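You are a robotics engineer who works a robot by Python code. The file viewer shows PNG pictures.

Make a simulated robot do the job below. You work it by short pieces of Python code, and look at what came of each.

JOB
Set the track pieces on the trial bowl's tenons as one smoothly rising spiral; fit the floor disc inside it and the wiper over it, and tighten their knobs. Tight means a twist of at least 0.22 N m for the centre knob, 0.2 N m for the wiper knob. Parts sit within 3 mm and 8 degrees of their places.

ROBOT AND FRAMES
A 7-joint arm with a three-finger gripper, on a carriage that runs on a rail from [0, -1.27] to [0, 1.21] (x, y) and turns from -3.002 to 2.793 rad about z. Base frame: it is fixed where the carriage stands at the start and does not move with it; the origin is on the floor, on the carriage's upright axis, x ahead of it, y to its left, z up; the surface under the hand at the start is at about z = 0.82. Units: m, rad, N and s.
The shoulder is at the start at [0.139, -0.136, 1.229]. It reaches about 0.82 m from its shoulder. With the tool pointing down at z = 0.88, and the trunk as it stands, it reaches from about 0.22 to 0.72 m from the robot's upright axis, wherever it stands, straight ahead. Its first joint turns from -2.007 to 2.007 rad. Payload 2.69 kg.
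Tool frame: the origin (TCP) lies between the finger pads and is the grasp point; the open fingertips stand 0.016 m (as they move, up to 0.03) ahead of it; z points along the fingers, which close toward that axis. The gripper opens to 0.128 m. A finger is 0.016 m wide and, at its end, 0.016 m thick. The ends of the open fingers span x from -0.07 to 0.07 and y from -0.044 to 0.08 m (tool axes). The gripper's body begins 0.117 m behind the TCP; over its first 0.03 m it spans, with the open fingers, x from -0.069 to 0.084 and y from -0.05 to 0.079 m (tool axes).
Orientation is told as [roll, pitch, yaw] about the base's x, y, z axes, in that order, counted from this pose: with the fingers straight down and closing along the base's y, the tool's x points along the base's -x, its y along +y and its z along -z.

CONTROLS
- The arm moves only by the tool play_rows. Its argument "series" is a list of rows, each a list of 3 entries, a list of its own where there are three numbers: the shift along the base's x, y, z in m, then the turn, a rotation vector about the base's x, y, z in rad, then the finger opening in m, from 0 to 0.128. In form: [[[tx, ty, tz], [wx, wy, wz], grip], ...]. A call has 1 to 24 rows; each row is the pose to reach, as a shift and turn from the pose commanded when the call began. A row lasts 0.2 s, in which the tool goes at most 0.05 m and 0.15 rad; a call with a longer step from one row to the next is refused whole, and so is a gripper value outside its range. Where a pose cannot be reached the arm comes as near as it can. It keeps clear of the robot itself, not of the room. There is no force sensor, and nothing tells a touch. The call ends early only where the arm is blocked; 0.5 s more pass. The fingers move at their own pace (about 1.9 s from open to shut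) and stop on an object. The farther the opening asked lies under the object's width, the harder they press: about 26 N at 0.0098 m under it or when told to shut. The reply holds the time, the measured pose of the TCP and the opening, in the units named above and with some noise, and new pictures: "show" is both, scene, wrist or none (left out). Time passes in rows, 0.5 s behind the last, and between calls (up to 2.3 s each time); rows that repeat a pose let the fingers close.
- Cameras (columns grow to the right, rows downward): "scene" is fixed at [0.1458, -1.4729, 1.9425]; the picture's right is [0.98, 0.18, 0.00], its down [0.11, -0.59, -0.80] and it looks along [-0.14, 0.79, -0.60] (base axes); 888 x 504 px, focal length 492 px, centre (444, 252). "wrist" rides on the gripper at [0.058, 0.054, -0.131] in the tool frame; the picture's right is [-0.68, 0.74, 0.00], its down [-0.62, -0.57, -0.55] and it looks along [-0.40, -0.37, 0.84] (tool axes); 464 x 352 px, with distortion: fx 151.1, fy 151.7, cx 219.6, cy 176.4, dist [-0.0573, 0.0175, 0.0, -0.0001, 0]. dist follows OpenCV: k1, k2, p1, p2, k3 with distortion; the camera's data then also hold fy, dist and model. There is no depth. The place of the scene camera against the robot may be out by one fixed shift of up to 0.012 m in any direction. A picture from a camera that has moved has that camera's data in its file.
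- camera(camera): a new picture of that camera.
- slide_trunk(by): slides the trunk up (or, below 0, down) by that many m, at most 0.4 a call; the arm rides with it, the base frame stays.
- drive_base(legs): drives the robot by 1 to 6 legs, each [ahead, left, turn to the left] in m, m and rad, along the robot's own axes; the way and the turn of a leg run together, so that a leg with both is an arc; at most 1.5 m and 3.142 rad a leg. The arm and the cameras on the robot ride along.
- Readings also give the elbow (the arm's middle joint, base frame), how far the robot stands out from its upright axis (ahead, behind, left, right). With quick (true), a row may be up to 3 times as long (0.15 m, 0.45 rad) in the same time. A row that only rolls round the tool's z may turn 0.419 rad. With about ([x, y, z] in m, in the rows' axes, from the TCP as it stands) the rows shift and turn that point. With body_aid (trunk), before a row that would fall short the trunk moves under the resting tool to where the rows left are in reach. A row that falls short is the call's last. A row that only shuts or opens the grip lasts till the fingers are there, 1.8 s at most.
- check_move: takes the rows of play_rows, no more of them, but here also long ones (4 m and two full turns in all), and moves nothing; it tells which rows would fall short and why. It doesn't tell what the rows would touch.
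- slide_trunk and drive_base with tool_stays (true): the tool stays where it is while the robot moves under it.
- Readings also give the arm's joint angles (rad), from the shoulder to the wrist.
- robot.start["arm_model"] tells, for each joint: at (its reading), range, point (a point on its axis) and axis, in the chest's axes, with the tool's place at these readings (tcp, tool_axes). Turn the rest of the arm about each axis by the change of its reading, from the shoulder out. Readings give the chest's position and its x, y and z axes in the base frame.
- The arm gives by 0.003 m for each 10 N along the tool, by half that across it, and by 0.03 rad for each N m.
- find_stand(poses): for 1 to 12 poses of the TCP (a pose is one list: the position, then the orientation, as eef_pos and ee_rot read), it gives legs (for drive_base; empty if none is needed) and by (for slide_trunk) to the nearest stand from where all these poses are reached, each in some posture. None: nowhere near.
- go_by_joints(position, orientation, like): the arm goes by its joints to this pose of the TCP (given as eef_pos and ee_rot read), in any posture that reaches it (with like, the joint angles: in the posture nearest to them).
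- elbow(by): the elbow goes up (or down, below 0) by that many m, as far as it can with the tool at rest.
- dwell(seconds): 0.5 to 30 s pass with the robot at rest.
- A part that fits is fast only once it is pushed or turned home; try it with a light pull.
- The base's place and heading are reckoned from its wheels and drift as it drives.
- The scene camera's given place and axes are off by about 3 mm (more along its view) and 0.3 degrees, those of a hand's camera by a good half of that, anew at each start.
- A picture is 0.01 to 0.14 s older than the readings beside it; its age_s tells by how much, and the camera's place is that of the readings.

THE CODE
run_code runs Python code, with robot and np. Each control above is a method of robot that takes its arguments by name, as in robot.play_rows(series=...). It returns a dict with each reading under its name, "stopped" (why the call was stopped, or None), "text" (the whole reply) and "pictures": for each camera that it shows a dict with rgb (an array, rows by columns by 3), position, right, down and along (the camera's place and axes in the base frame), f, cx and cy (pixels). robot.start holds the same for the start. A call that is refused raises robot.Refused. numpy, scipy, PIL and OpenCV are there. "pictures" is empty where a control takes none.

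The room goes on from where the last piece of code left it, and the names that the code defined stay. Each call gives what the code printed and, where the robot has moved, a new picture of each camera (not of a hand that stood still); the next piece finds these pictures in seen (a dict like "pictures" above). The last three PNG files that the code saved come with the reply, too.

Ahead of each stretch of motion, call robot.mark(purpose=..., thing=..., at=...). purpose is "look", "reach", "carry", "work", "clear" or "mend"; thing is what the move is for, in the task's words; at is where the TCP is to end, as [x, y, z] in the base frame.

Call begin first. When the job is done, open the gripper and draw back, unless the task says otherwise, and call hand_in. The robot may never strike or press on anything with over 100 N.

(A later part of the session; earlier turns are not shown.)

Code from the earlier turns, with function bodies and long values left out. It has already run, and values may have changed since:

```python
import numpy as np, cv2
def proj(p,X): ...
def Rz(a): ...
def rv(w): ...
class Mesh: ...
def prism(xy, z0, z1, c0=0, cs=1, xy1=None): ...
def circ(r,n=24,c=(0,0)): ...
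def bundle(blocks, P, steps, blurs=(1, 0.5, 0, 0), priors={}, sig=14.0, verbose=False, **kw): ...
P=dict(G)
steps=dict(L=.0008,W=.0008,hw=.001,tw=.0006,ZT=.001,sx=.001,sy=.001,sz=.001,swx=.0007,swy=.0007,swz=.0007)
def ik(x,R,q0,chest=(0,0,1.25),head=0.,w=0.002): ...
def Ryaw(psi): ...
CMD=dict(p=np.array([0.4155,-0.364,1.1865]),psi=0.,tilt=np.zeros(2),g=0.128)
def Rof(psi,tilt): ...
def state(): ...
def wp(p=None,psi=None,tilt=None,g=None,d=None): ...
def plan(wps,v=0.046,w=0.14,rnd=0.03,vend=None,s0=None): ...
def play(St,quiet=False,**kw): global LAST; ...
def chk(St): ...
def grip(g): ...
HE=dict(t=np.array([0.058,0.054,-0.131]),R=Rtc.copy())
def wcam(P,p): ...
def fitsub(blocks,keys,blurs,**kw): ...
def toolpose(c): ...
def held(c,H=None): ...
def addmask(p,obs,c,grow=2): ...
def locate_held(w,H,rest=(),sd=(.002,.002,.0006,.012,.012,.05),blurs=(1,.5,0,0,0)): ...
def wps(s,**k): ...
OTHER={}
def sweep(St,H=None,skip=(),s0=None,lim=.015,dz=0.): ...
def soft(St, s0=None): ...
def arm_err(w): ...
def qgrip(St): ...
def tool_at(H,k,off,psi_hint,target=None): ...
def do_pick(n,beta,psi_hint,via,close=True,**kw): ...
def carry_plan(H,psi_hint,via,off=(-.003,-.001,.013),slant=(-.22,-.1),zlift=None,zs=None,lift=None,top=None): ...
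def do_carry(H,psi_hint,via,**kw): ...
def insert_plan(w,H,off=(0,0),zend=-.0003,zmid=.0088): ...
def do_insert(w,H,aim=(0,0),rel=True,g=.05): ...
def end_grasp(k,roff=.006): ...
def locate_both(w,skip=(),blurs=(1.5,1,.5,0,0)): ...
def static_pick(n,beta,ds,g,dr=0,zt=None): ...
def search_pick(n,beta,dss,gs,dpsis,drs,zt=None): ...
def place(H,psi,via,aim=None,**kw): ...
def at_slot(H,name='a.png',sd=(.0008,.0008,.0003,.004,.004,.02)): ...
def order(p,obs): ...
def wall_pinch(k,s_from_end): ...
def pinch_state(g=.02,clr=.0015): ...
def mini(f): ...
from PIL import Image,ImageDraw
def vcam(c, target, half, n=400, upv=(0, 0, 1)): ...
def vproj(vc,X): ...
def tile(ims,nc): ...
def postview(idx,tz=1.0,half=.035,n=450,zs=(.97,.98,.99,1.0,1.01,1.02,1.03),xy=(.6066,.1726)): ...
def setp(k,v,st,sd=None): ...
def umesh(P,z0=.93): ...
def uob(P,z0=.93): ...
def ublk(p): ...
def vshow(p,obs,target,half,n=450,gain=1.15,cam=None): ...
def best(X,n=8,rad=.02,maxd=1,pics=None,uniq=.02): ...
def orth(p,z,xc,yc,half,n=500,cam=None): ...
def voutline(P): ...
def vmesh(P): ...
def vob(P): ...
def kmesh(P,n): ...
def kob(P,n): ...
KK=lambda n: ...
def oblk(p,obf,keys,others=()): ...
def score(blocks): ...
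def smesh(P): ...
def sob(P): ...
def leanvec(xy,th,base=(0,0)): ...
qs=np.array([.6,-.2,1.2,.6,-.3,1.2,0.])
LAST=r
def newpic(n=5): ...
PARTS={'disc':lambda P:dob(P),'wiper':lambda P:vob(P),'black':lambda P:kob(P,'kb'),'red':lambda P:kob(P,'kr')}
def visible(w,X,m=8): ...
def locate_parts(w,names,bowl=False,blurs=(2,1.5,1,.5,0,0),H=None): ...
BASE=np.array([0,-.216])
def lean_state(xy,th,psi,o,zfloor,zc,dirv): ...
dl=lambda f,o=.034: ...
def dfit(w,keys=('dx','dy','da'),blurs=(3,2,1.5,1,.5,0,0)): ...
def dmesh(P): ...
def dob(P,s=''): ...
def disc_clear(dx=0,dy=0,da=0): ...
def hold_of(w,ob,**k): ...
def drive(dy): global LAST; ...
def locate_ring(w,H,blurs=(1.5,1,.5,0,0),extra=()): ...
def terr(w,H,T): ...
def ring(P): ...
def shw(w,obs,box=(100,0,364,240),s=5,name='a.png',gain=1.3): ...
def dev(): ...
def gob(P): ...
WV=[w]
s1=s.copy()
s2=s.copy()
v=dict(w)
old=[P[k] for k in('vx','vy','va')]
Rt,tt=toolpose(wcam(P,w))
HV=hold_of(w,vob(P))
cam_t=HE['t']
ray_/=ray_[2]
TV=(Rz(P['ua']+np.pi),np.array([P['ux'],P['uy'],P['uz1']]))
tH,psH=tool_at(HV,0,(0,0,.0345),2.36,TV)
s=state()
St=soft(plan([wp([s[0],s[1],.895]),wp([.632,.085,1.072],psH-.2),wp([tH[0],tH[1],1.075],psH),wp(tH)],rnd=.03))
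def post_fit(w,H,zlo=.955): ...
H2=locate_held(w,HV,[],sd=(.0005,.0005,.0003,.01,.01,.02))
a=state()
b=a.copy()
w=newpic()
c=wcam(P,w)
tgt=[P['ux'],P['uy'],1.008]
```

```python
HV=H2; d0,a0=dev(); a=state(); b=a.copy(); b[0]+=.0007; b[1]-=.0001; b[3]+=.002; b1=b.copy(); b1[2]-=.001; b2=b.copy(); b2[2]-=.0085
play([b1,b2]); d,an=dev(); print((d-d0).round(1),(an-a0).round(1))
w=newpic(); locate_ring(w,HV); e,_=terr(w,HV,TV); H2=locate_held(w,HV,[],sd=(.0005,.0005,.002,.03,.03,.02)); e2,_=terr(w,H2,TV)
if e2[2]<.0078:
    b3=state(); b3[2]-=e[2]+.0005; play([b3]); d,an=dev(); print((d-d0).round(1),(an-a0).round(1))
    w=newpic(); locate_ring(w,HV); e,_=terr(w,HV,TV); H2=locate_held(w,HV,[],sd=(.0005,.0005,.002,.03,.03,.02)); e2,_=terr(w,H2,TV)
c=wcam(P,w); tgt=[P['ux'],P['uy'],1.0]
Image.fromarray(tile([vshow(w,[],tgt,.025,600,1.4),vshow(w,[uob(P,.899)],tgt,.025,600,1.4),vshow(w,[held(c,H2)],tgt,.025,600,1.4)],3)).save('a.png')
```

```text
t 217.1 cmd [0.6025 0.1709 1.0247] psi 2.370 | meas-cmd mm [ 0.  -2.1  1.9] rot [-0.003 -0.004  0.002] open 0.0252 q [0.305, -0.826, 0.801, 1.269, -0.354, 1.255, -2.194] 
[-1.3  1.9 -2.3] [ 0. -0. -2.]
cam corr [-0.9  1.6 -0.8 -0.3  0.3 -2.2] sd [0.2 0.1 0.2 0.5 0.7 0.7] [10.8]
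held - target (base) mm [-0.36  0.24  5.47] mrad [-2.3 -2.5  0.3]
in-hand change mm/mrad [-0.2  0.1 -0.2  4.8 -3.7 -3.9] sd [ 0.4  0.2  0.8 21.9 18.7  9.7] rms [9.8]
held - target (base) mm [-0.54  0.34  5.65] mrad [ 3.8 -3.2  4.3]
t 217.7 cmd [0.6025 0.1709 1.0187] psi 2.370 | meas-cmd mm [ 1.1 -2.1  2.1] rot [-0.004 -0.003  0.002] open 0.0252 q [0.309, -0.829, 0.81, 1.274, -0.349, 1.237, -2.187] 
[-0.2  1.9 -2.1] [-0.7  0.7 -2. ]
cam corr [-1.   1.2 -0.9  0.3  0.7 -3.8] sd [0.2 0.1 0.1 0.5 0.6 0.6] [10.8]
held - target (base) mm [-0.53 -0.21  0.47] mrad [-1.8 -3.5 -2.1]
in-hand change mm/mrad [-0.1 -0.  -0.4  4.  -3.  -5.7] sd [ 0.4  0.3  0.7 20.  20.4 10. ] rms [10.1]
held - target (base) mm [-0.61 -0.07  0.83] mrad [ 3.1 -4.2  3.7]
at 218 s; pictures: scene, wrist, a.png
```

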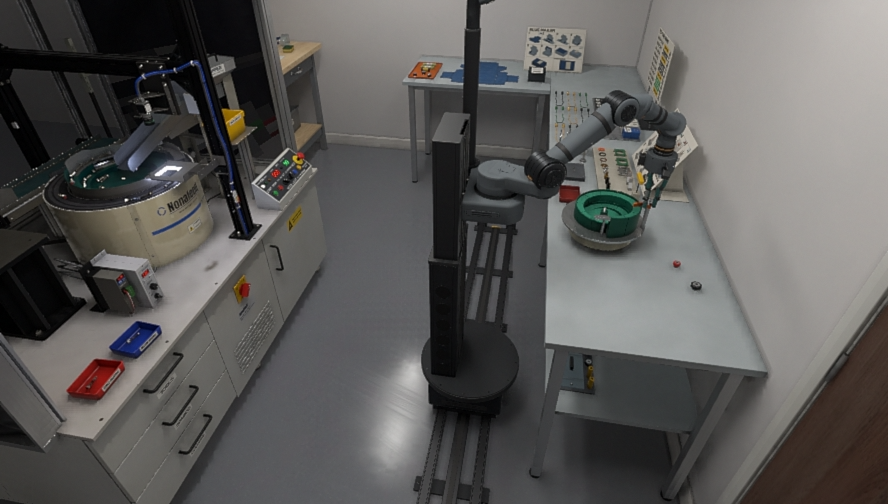

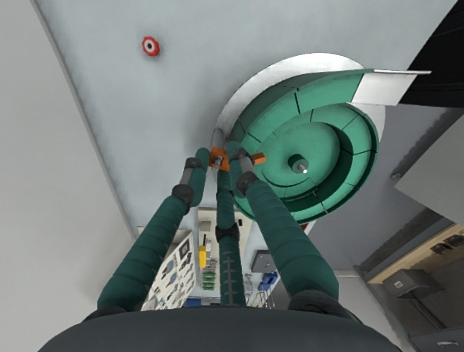

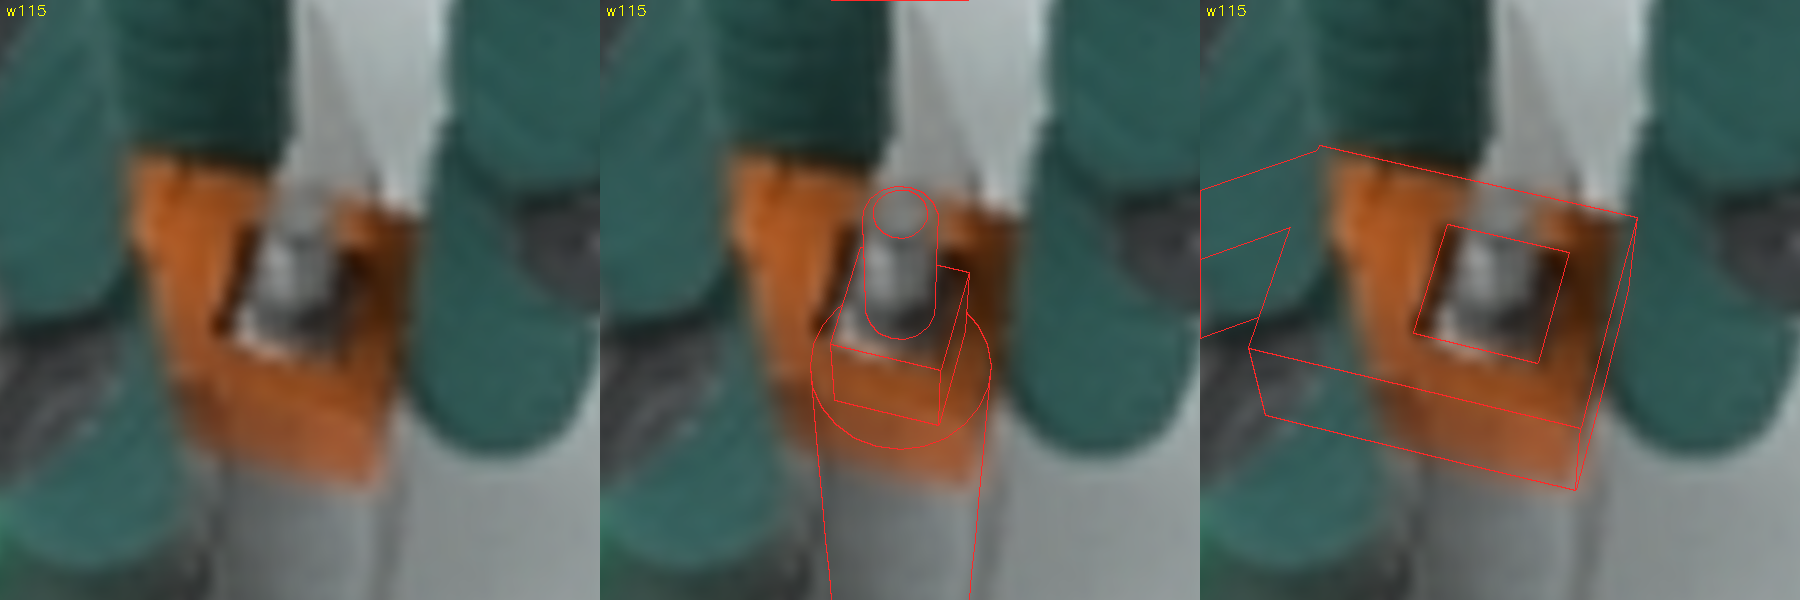

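```python
a=state(); a[2]-=.0016; b=a.copy(); b[6]=.047
play([a]) if 0 else None
robot.mark(purpose='clear',thing='wiper',at=[float(x) for x in a[:3]])
play([a,b])
w=newpic(); locate_ring(w,None,extra=[(vmesh(P),TV[0],TV[1])])
YK=['yx','yy','yz','ywx','ywy','ya']
for k,v_,st,sd_ in zip(YK,(*TV[1],0,0,P['ua']+np.pi),(.0004,.0004,.0004,.015,.015,.01),(.0005,.0005,.003,.04,.04,.06)): setp(k,v_,st,sd_)
def yob(P): return vmesh(P),rv([P['ywx'],P['ywy'],0])@Rz(P['ya']),np.array([P['yx'],P['yy'],P['yz']])
def wiper_fit(w,hide=()):
    v=dict(w); v['mask']=w['fm'].copy(); c=wcam(P,w)
    tm=(Mesh(prism(circ(.0045,12),1.0,1.016,0,0)),np.eye(3),np.array([P['ux'],P['uy'],0])); addmask(v,[tm]+list(hide),c,1)
    sd,r=fitsub([(lambda P,full:(wcam(P,v),[yob(P)],1),YK)],YK,(1,.5,0,0,0)); print('wiper - place',((np.array([P[k] for k in YK])-[*TV[1],0,0,P['ua']+np.pi])*1000).round(1),np.round([sd[k]*1000 for k in YK],1),r)
wiper_fit(w); WV.append(w)
Image.fromarray(tile([vshow(w,[],tgt,.045,800,1.3),vshow(w,[yob(P)],tgt,.045,800,1.3)],2)).save('a.png')
```

```text
t 218.6 cmd [0.6025 0.1709 1.0171] psi 2.370 | meas-cmd mm [ 0.3 -2.1  2.1] rot [-0.004 -0.003  0.002] open 0.0471 q [0.311, -0.831, 0.815, 1.276, -0.346, 1.23, -2.183] 
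cam corr [-0.8  0.9 -0.4  1.   2.3 -4.5] sd [0.1 0.1 0.1 0.5 0.6 0.7] [9.9]
wiper - place [ -0.2   0.1   0.    3.4 -22.5  29.4] [ 0.2  0.4  0.8 23.8 21.4 14.7] [7.]
at 219 s; pictures: scene, wrist, a.png
```

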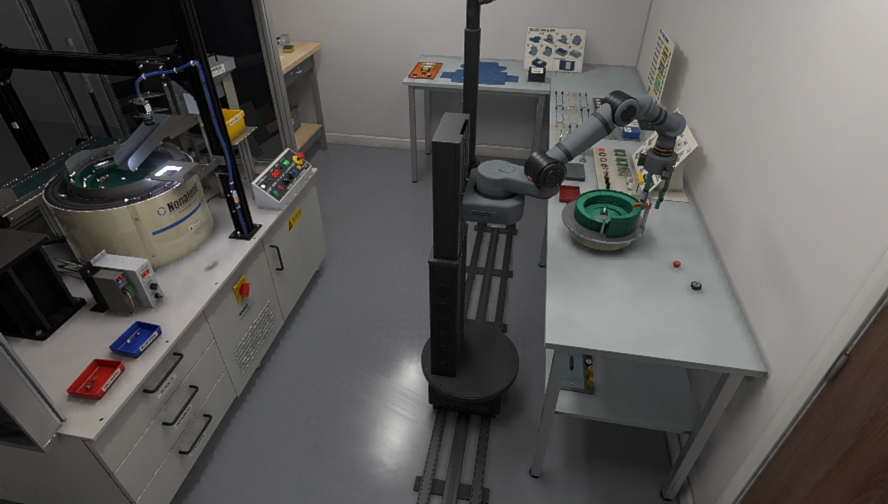

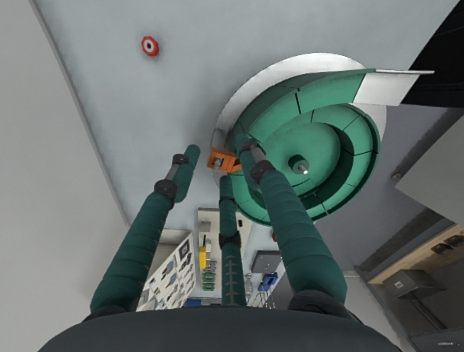

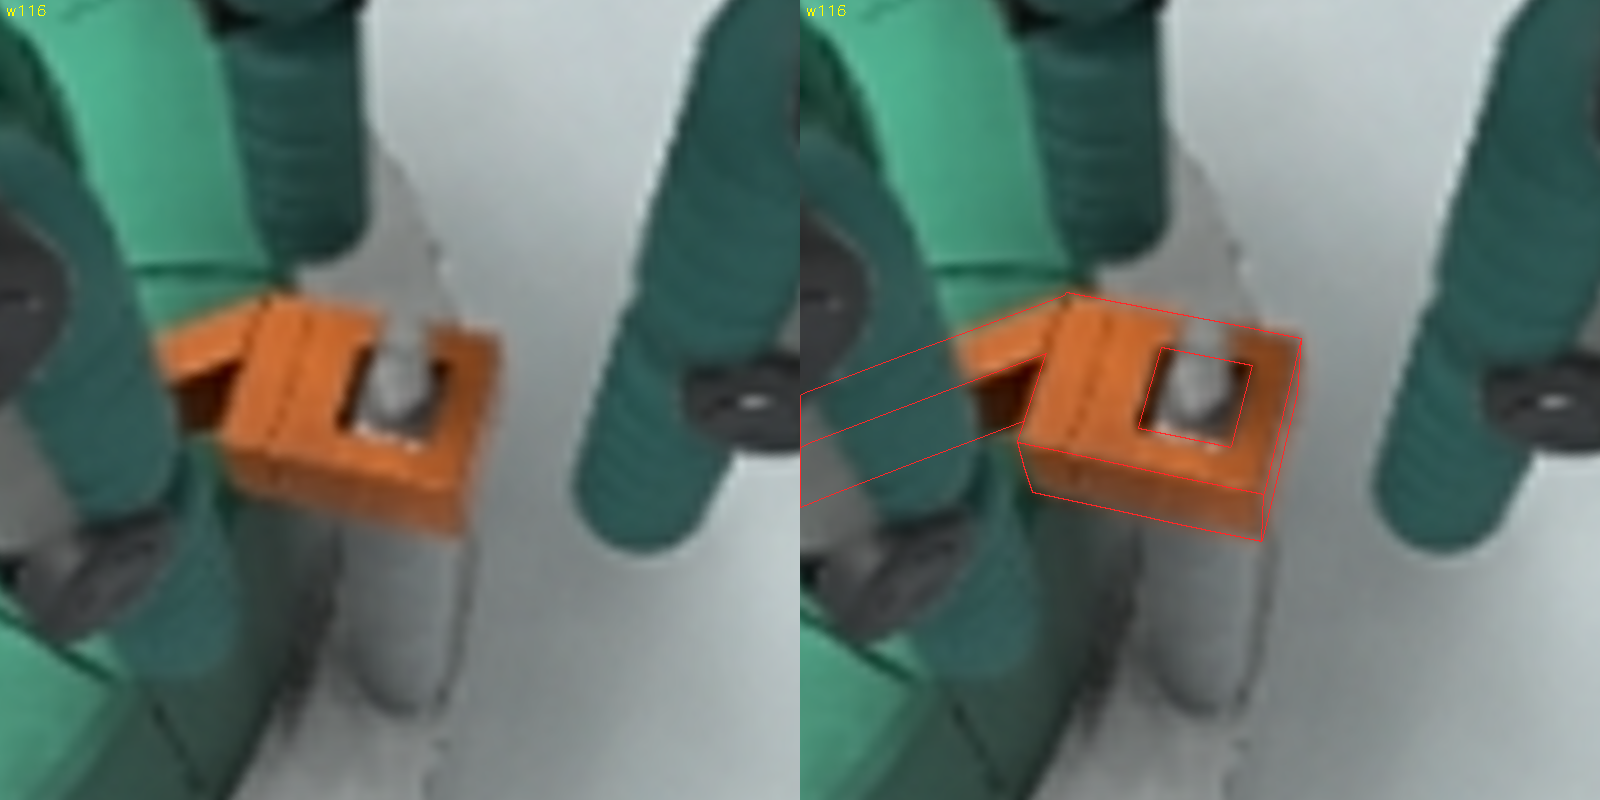

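```python
P.update(ywx=0.,ywy=0.); OTHER['wiper']=yob(P)
kb=np.array([P['kbx'],P['kby']]); dk=kb-[.06,BASE[1]]; print(np.linalg.norm(dk)); dk/=np.linalg.norm(dk); psK=2.3; TK=.16
zfk=P['ZT']+.002; zck=P['ZT']+.014; cor=np.array([-.0006,.0012])
sA=lean_state(kb+cor,TK,psK,.052,zfk,zck,dk); sH=sA.copy(); sH[2]+=.003; sH2=sH.copy(); sH2[:3]+=[-.01,.004,.055]
s=state()
St=qgrip(soft(plan([wp([s[0],s[1],1.065],g=.052),wp([.665,.07,1.02]),wps(sH2),wps(sH)],rnd=.025))); print(len(St),sweep(St),chk(St)); print(St.round(3))
for f in(0,.5,1):
    s_=lean_state(kb-dk*.045*f,TK*(1-f),psK,.0365,zfk,zck,dk); print(ik(s_[:3],Rof(s_[3],s_[4:6]),qs+[0,0,0,0,0,0,-2.5],(0,BASE[1],1.214),w=1e-4))
```

```text
0.7083719687300046
11 {'p13': 8.7, 'wiper': 8.7, 'wpost': 7.3, 'black': 8.2, 'table': 5.4} every row is in reach
[[ 0.602  0.171  1.039  2.37   0.    -0.004  0.047]
 [ 0.618  0.145  1.053  2.37   0.    -0.004  0.052]
 [ 0.641  0.109  1.038  2.37   0.    -0.004  0.052]
 [ 0.662  0.074  1.021  2.368 -0.    -0.007  0.052]
 [ 0.684  0.043  0.997  2.355 -0.003 -0.037  0.052]
 [ 0.704  0.012  0.972  2.338 -0.006 -0.074  0.052]
 [ 0.725 -0.019  0.947  2.322 -0.009 -0.111  0.052]
 [ 0.745 -0.049  0.921  2.305 -0.012 -0.147  0.052]
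 [ 0.758 -0.061  0.881  2.3   -0.013 -0.159  0.052]
 [ 0.761 -0.063  0.863  2.3   -0.013 -0.159  0.052]
 [ 0.762 -0.063  0.859  2.3   -0.013 -0.159  0.052]]
(array([ 0.3602, -0.3642,  1.4589,  0.6048, -0.3067,  1.075 , -2.5766]), np.float64(1.3339501739233955e-08), np.float64(3.2275505021081044e-08))
(array([ 0.3288, -0.3235,  1.4532,  0.6122, -0.3268,  1.1693, -2.6214]), np.float64(3.7469476205942326e-08), np.float64(2.0675299347655056e-07))
(array([ 0.3045, -0.2918,  1.4583,  0.6035, -0.3535,  1.2713, -2.6662]), np.float64(5.5815394484791976e-08), np.float64(3.9626497047259404e-07))
at 219 s; pictures: scene, wrist
```

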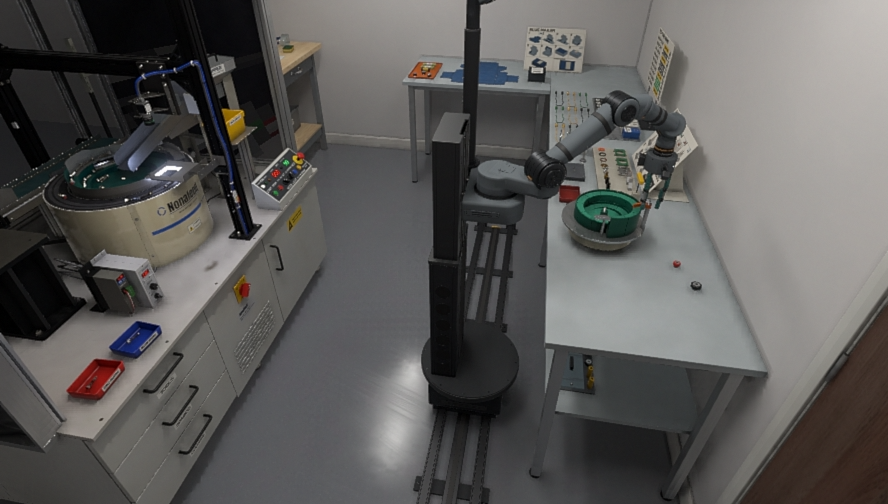

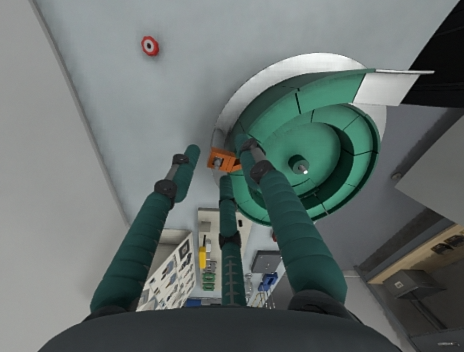

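```python
St=qgrip(soft(plan([wp([s[0],s[1],1.078],g=.052),wp([.66,.08,1.035]),wps(sH2),wps(sH)],rnd=.02))); print(len(St),sweep(St))
robot.mark(purpose='reach',thing='centre knob',at=[float(x) for x in sA[:3]])
play(St)
w=newpic(); locate_parts(w,['black','red'],bowl=True); arm_err(w); WK=[w]
shw(w,[f(P) for f in PARTS.values()],(170,110,290,200),11)
```

```text
11 {'p13': 8.7, 'wiper': 8.7, 'black': 8.2, 'table': 5.4}
t 221.3 cmd [ 0.762  -0.063   0.8593] psi 2.300 | meas-cmd mm [ 1.9 -2.8  3.1] rot [-0.002 -0.001  0.004] open 0.0525 q [0.304, -0.291, 1.41, 0.681, -0.297, 1.04, -2.583] 
cam corr [-0.3  1.9 -2.   0.2  0.4 -3. ] sd [0.3 0.3 0.5 2.  1.2 1.3] [ 5.5 10.1  4.5]
vision-cmd mm [ 0.1 -0.4  2. ] mrad [-1.1  0.5  2.7]
at 221 s; pictures: scene, wrist, a.png
```

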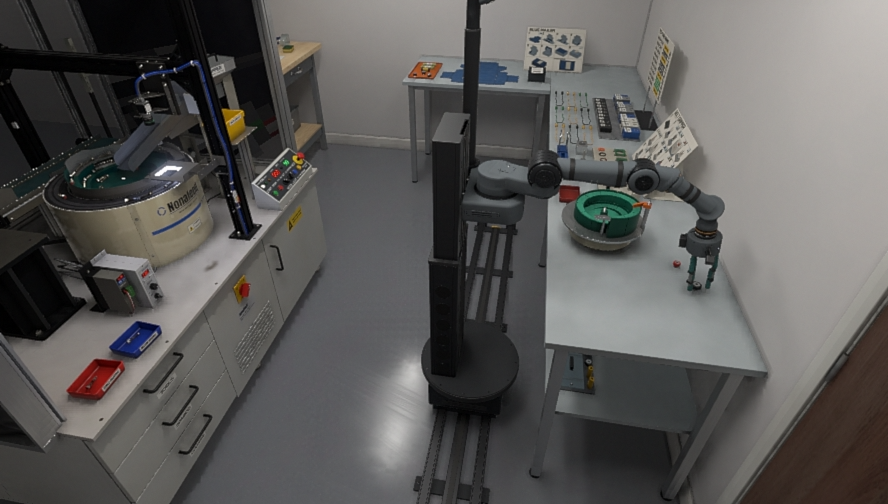

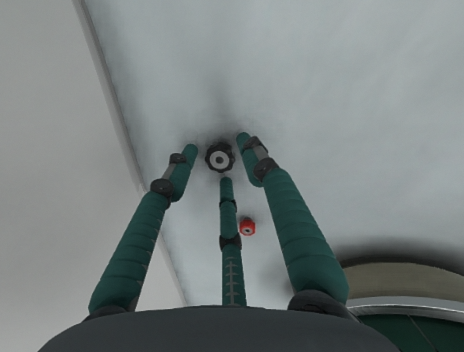

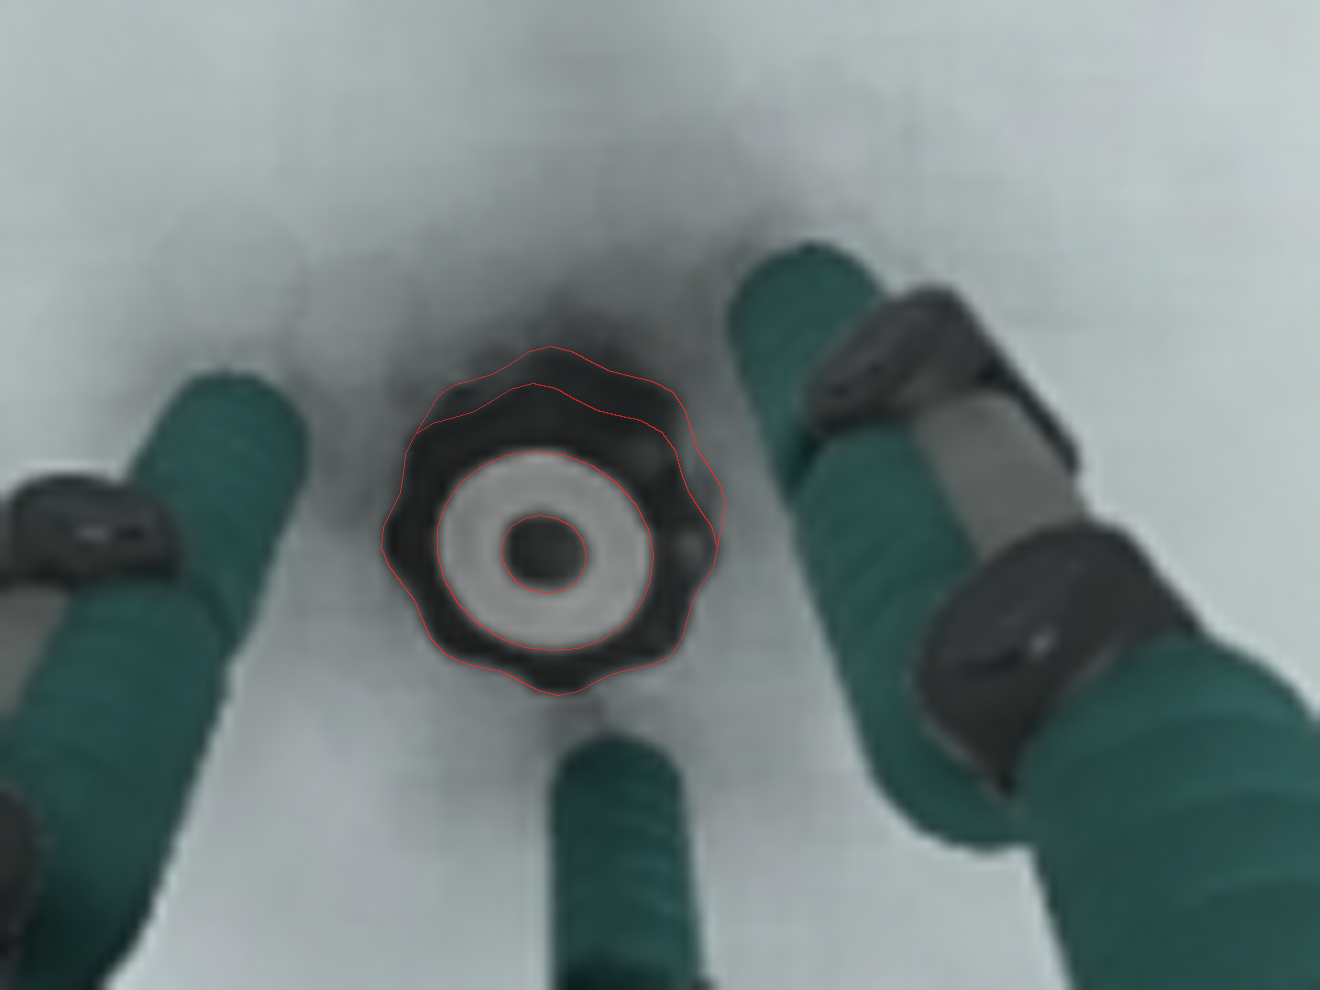

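```python
zfk=P['ZT']+.001; kc=kb+[0,.0005]
c1=lean_state(kc,TK,psK,.046,zfk,zck,dk); c1[6]=.0367; c2=lean_state(kc,TK,psK,.0367,zfk,zck,dk)
dr=[lean_state(kc-dk*.046*f,TK*(1-f),psK,.0367,zfk,zck,dk) for f in(.07,.33,.67,.93,1.)]
St=np.array([c1,c2]+dr); print(St.round(4))
robot.mark(purpose='work',thing='centre knob',at=[float(x) for x in St[-1,:3]])
play(St)
w=newpic(); locate_parts(w,['red'],bowl=True); arm_err(w); Rt,tt=toolpose(wcam(P,w)); P['kbx'],P['kby']=tt[:2]; WK.append(w)
def kfit(w,n,blurs=(1.5,1,.5,0,0)):
    v=dict(w); v['mask']=w['fm'].copy(); ks=[n+'x',n+'y',n+'a']; best_=None; P0=dict(P)
    for da in(0,.26,.52):
        Q=dict(P0); Q[n+'a']+=da; sd,r=bundle([(lambda P,full:(wcam(P,v),[kob(P,n)],1),ks)],Q,{k:steps[k] for k in ks},blurs=blurs)
        if best_ is None or r[0]<best_[0]: best_=(r[0],Q)
    for k in ks: P[k]=best_[1][k]
    print('knob',np.round([P[k] for k in ks],4),'rms',best_[0],'knob - tool',((kob(P,n)[2]-toolpose(wcam(P,w))[1])*1000).round(2))
kfit(w,'kb'); shw(w,[kob(P,'kb')],(170,110,290,200),11)
```

```text
[[ 0.7628 -0.0637  0.8551  2.3    -0.0129 -0.1595  0.0367]
 [ 0.7629 -0.0637  0.8545  2.3    -0.0129 -0.1595  0.0367]
 [ 0.7599 -0.0635  0.8543  2.3    -0.012  -0.1483  0.0367]
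 [ 0.7489 -0.0626  0.8536  2.3    -0.0087 -0.1068  0.0367]
 [ 0.7344 -0.0614  0.8526  2.3    -0.0043 -0.0526  0.0367]
 [ 0.7232 -0.0605  0.8517  2.3    -0.0009 -0.0112  0.0367]
 [ 0.7202 -0.0603  0.8515  2.3    -0.     -0.      0.0367]]
t 223.0 cmd [ 0.7202 -0.0603  0.8515] psi 2.300 | meas-cmd mm [ 1.4 -3.5  2.9] rot [ 0.001 -0.004  0.004] open 0.0364 q [0.255, -0.223, 1.428, 0.661, -0.34, 1.236, -2.676] 
cam corr [-1.2  1.3 -0.4  1.9  0.4 -1.7] sd [0.6 0.5 0.8 3.1 1.7 2. ] [11.9  8.4]
vision-cmd mm [-0.8 -0.5  2.2] mrad [ 3.7 -1.2  4.2]
knob [ 0.7221 -0.0583 -0.1052] rms 5.2 knob - tool [  2.71   2.55 -33.09]
at 223 s; pictures: scene, wrist, a.png
```

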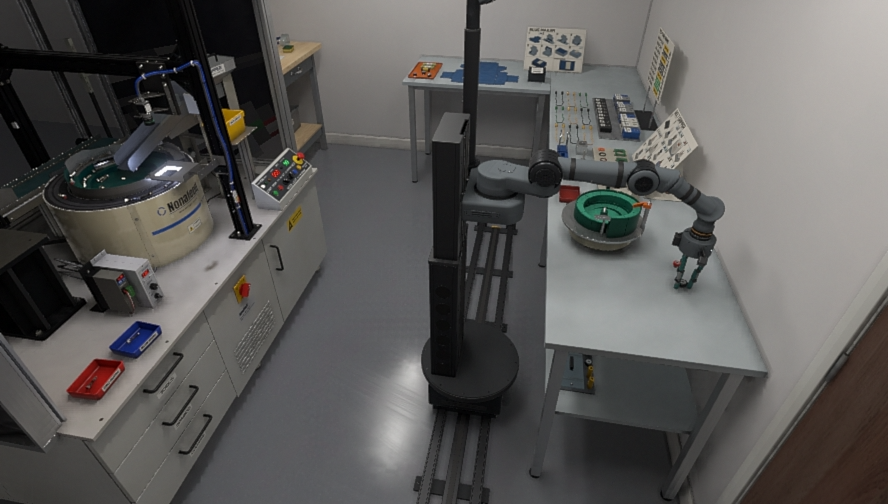

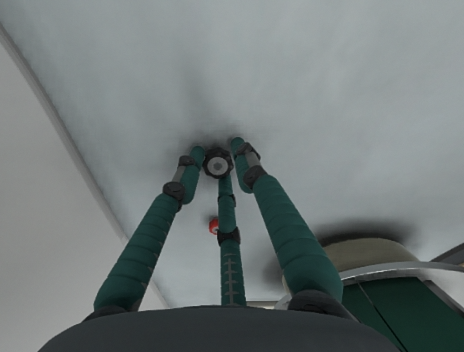

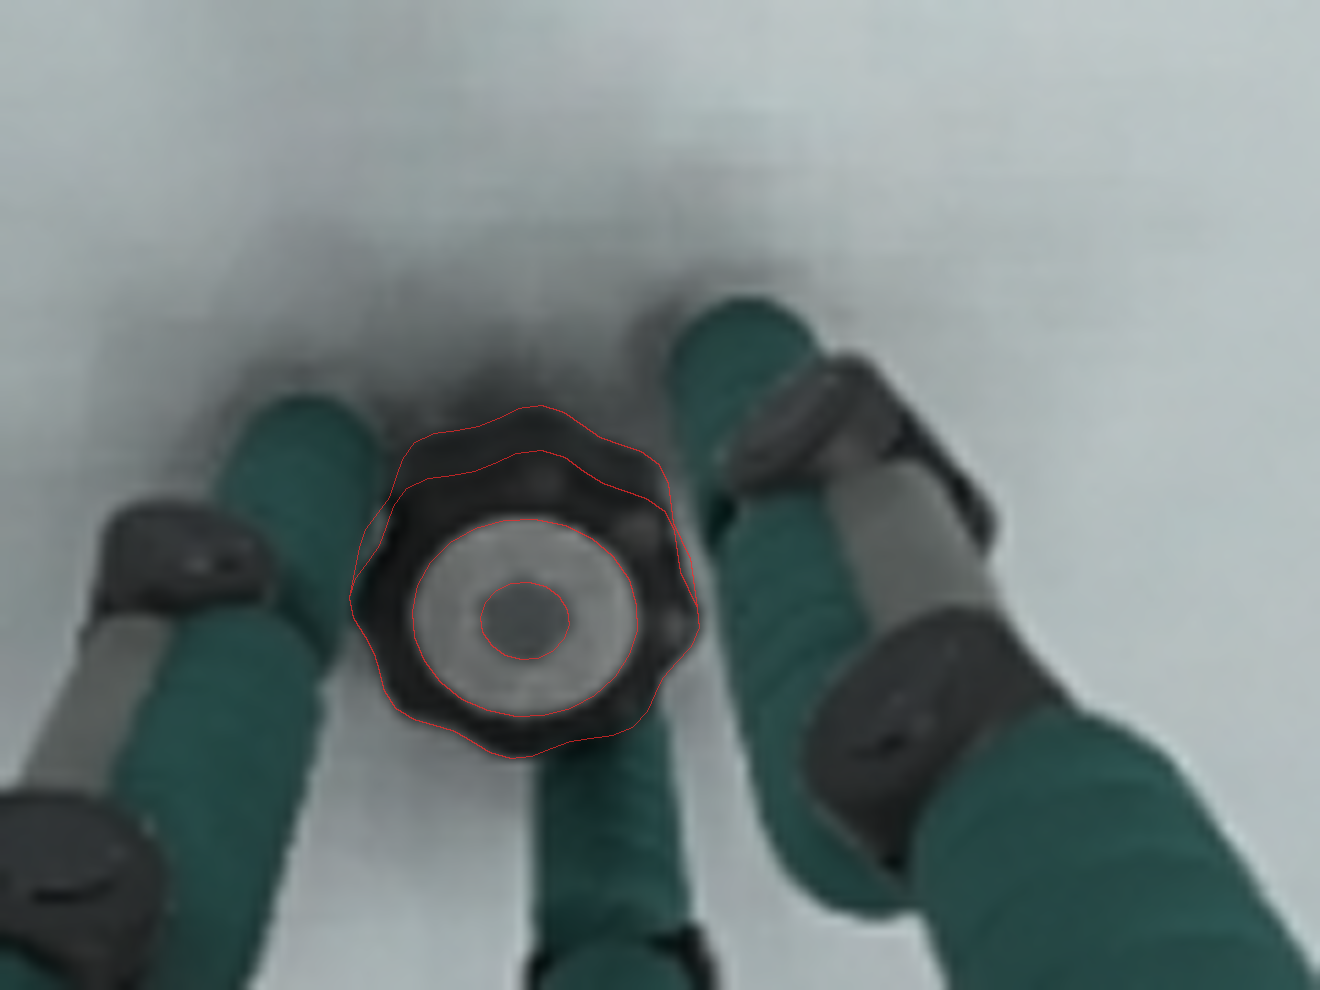

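```python
robot.mark(purpose='reach',thing='centre knob',at=[float(x) for x in CMD['p']])
s=state(); s[2]-=.0005; s[6]=.023; play([s,s])
w=newpic(); locate_parts(w,['red'],bowl=True); arm_err(w); WK.append(w); kfit(w,'kb',(2,1.5,1,.5,0,0)); shw(w,[kob(P,'kb')],(170,110,290,200),11)
HK=hold_of(w,kob(P,'kb')); print(HK['t'],HK['op'])
```

```text
t 228.6 cmd [ 0.7202 -0.0603  0.851 ] psi 2.300 | meas-cmd mm [ 1.1 -3.3  3.2] rot [-0.001 -0.002  0.004] open 0.0344 q [0.253, -0.222, 1.429, 0.66, -0.342, 1.237, -2.676] 
cam corr [-1.1  1.3 -0.5  1.6  0.9 -1.1] sd [0.7 0.5 0.8 2.9 1.8 2.3] [11.3  7.8]
vision-cmd mm [-0.6 -0.6  2.5] mrad [ 3.3 -0.6  4.7]
knob [ 0.722  -0.0586 -0.1138] rms 4.9 knob - tool [  2.4    2.27 -32.86]
[-0.     -0.0032  0.0329] 0.0344
at 232 s; pictures: scene, wrist, a.png
```

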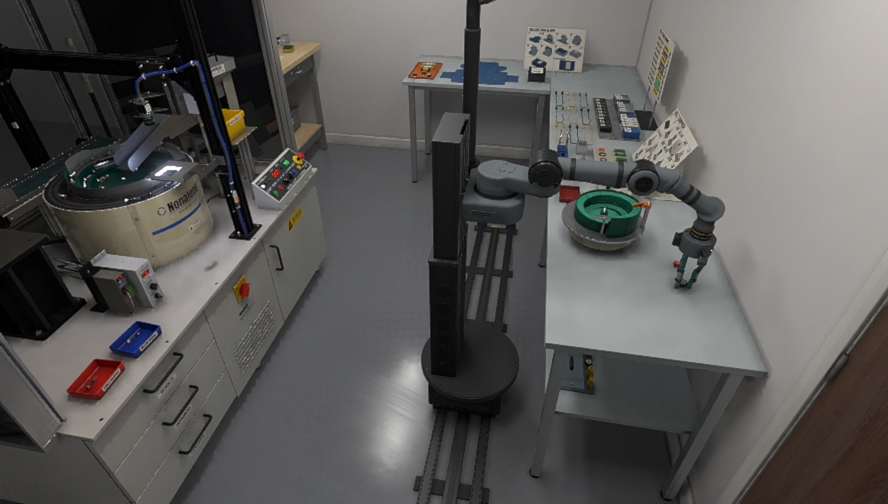

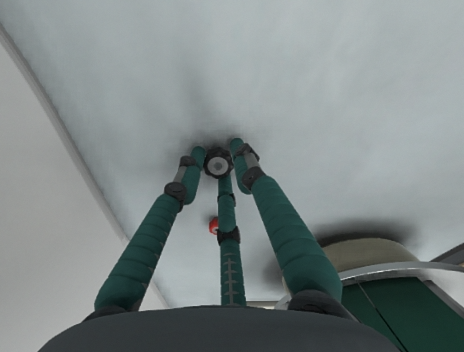

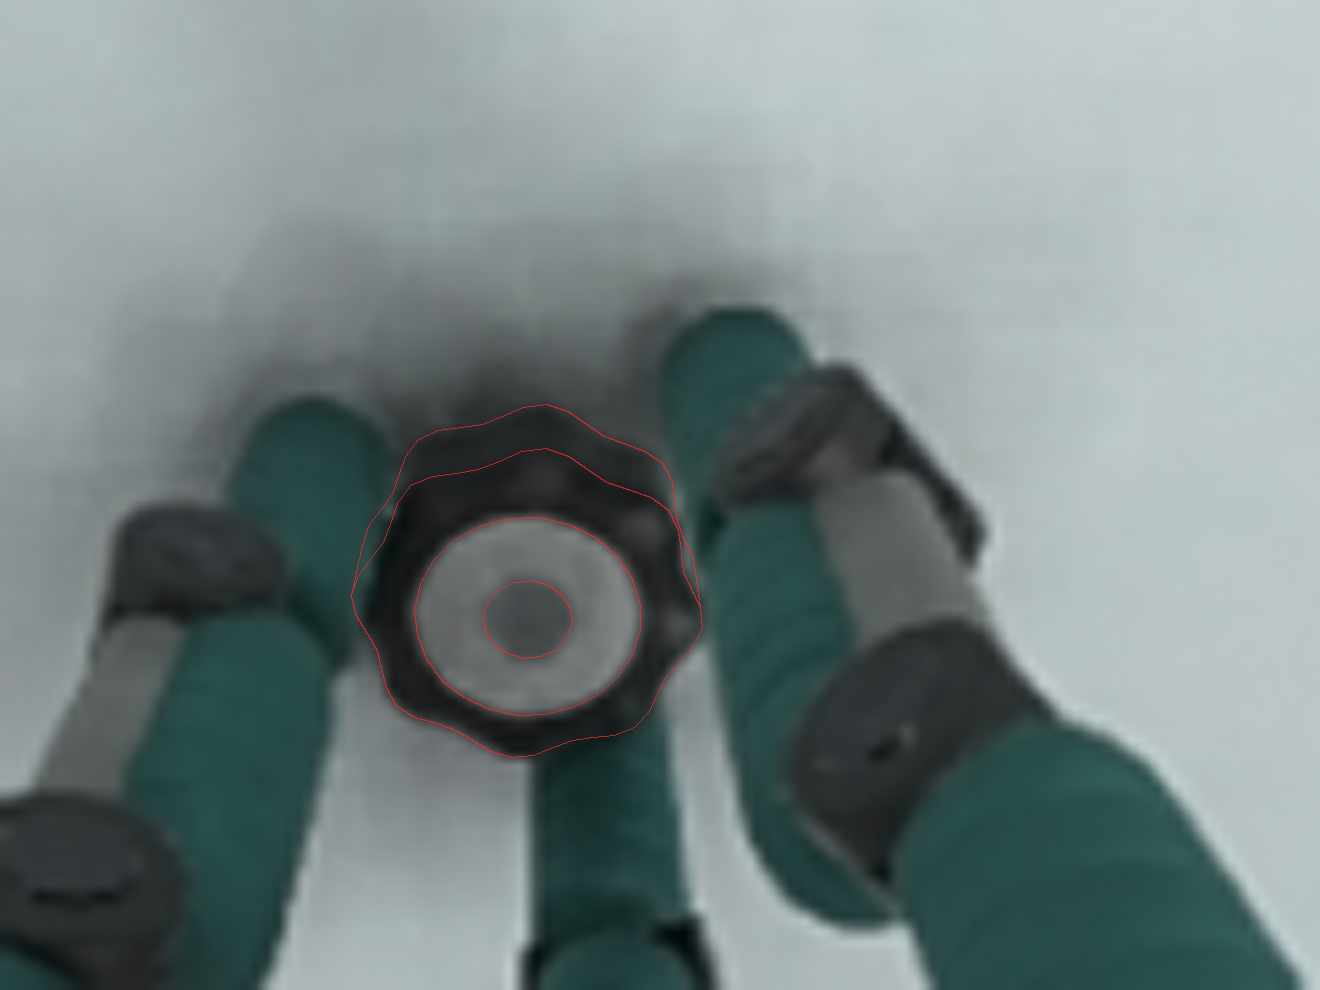

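```python
robot.mark(purpose='mend',thing='centre knob',at=[.7228,-.0578,.851])
s=state(); s1=s.copy(); s1[6]=.042; s2=s1.copy(); s2[:2]+=[.0026,.0025]; play([s1,s2])
w=newpic(); locate_parts(w,['red'],bowl=True); arm_err(w); kfit(w,'kb',(1,.5,0,0))
```

```text
t 233.5 cmd [ 0.7228 -0.0578  0.851 ] psi 2.300 | meas-cmd mm [-0.5 -2.6  3.2] rot [-0.001 -0.002  0.004] open 0.0424 q [0.236, -0.202, 1.445, 0.623, -0.351, 1.262, -2.684] 
cam corr [-1.2  1.3 -0.4  0.4 -0.5  0.1] sd [0.7 0.5 0.7 2.7 1.8 2.3] [13.6  7.1]
vision-cmd mm [-0.9 -0.4  2.7] mrad [ 3.6 -1.8  5.7]
knob [ 0.7222 -0.058  -0.098 ] rms 6.0 knob - tool [  0.24   0.23 -33.14]
at 234 s; pictures: scene, wrist
```

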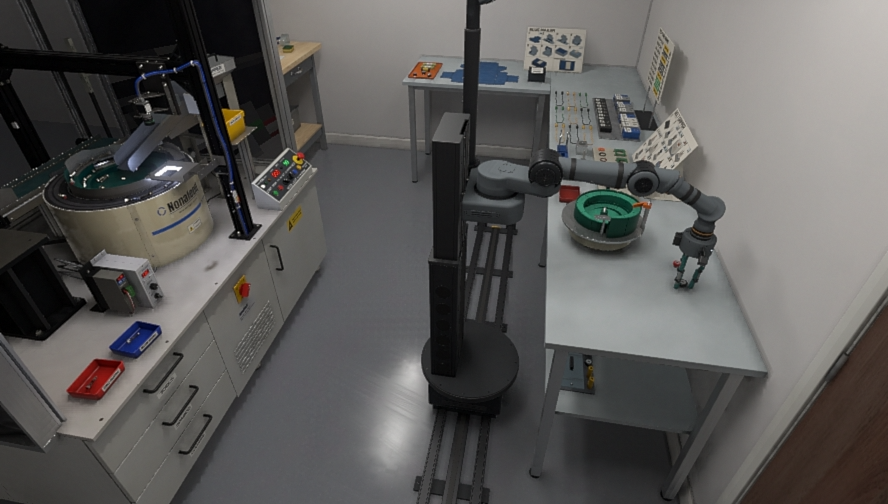

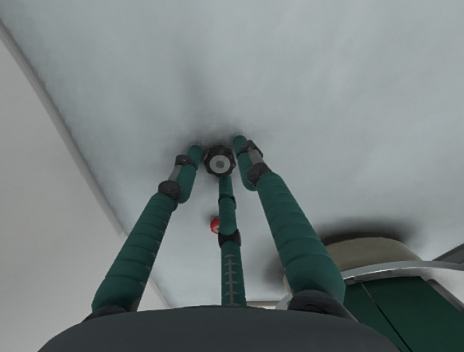

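```python
grip(.023)
w=newpic(); locate_parts(w,['red'],bowl=True); WK.append(w); kfit(w,'kb',(1,.5,0,0)); shw(w,[kob(P,'kb')],(170,110,290,200),11)
HK=hold_of(w,kob(P,'kb')); print(HK['t'],HK['op'])
```

```text
t 234.3 cmd [ 0.7228 -0.0578  0.851 ] psi 2.300 | meas-cmd mm [-0.5 -2.6  3.1] rot [-0.001 -0.002  0.004] open 0.0337 q [0.236, -0.202, 1.445, 0.623, -0.351, 1.262, -2.684] 
cam corr [-1.2  1.4 -0.3  1.2 -1.3  0.4] sd [0.6 0.5 0.8 2.5 1.8 2. ] [13.6  8.8]
knob [ 0.7225 -0.0568 -0.1289] rms 5.0 knob - tool [  0.47   1.02 -33.19]
[-0.0004 -0.0009  0.0332] 0.0337
at 234 s; pictures: scene, wrist, a.png
```

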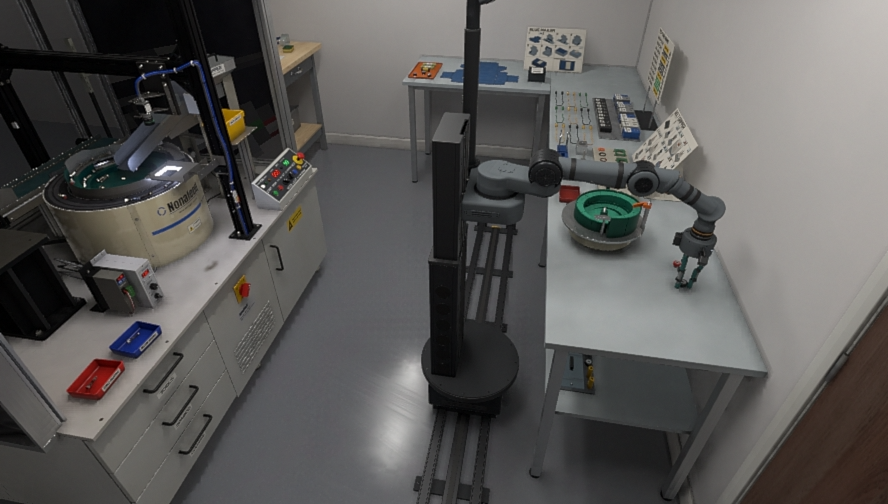

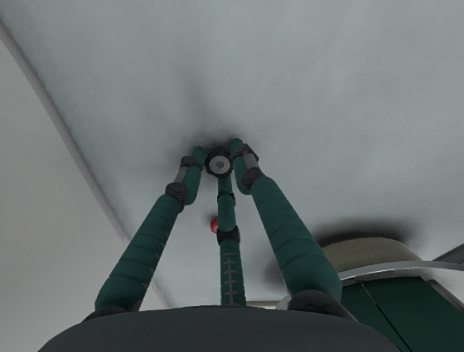

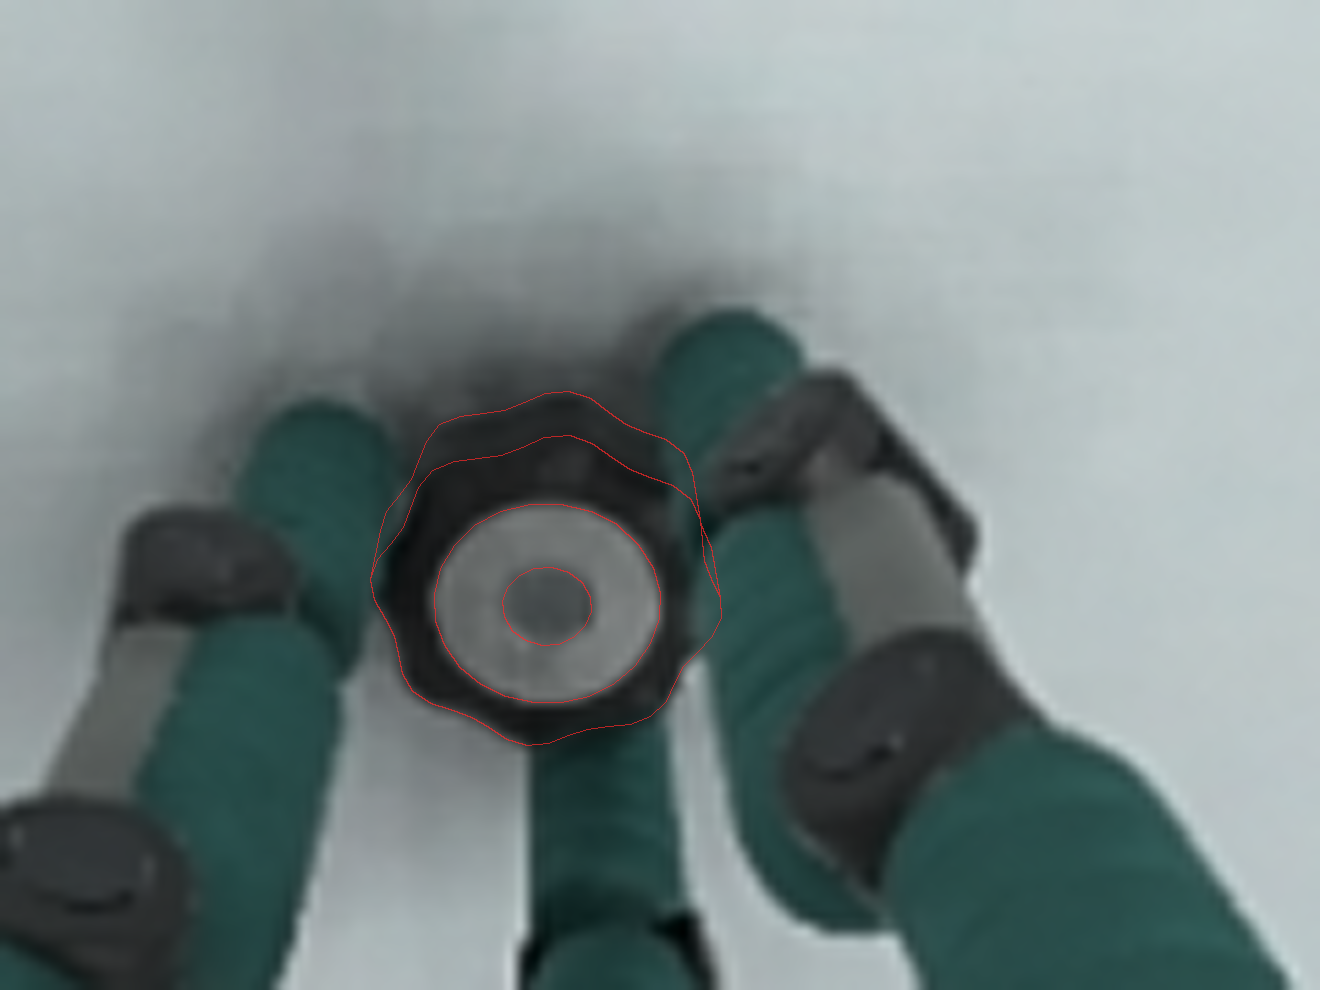

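```python
OTHER.pop('black'); PARTS.pop('black')
def over(H,xy,zb,psi):
    return np.r_[xy,zb]-Ryaw(psi)@H['t']
CS=np.array([P['cx_'],P['cy_']]); psS=3.42; tH=over(HK,CS,.9535,psS); s=state()
St=soft(plan([wp([s[0]-.003,s[1],.895]),wp([.53,.07,1.045],3.05),wp([tH[0],tH[1],1.045],psS),wp(tH)],rnd=.03)); print(len(St),sweep(St,HK),chk(St)); print(St[:,:4].round(3))
robot.mark(purpose='carry',thing='centre knob',at=[float(x) for x in over(HK,CS,.949,psS)])
play(St); print(LAST["joints allow a turn about the tool's z of"])
def locate_all(w,H=None,hide=(),blurs=(1.5,1,.5,0,0)):
    locate_ring(w,H,blurs,extra=[yob(P)]+list(hide))
def kerr(w,H,xy):
    m,R,t=held(wcam(P,w),H); print('knob bottom - stud axis mm',((t[:2]-xy)*1000).round(2),'z',t[2].round(4),'tilt mrad',(R[:2,2]*1000).round(0)); return t
w=newpic(); locate_all(w,HK); arm_err(w); H2=locate_held(w,HK,[],sd=(.0005,.0005,.0003,.01,.01,.03)); kerr(w,HK,CS); kerr(w,H2,CS); shw(w,ring(P)+[gob(P),held(wcam(P,w),H2)],(120,40,330,230),6)
```

```text
13 {'table': 0.6, 'held-stud': 9.2} every row is in reach
[[ 0.721 -0.058  0.874  2.3  ]
 [ 0.7   -0.044  0.911  2.379]
 [ 0.668 -0.023  0.936  2.506]
 [ 0.635 -0.001  0.962  2.633]
 [ 0.603  0.021  0.987  2.76 ]
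 [ 0.571  0.042  1.012  2.887]
 [ 0.539  0.065  1.037  3.015]
 [ 0.514  0.103  1.045  3.139]
 [ 0.494  0.144  1.045  3.252]
 [ 0.475  0.186  1.044  3.365]
 [ 0.465  0.206  1.01   3.42 ]
 [ 0.465  0.206  0.99   3.42 ]
 [ 0.465  0.206  0.987  3.42 ]]
t 237.4 cmd [0.4649 0.2064 0.9867] psi 3.420 | meas-cmd mm [ 1.9 -3.9  1.2] rot [ 0.002 -0.004  0.004] open 0.0337 q [0.4, -1.203, 0.642, 1.791, -0.216, 0.82, -2.827] 
[5.76, -0.175]
cam corr [-1.2  2.3 -0.5 -2.4 -3.8 -1.5] sd [0.1 0.1 0.  0.4 0.4 0.3] [9.3]
vision-cmd mm [ 0.9 -0.8  0.6] mrad [ 0.3 -4.   1.2]
in-hand change mm/mrad [-0.1  0.  -0.2  5.7  1.9  3.5] sd [ 0.2  0.2  0.2  8.   7.9 22.8] rms [10.2]
knob bottom - stud axis mm [ 1.02 -0.8 ] z 0.9541 tilt mrad [-7.  4.]
knob bottom - stud axis mm [ 0.96 -0.83] z 0.9543 tilt mrad [-7. -2.]
at 237 s; pictures: scene, wrist, a.png
```

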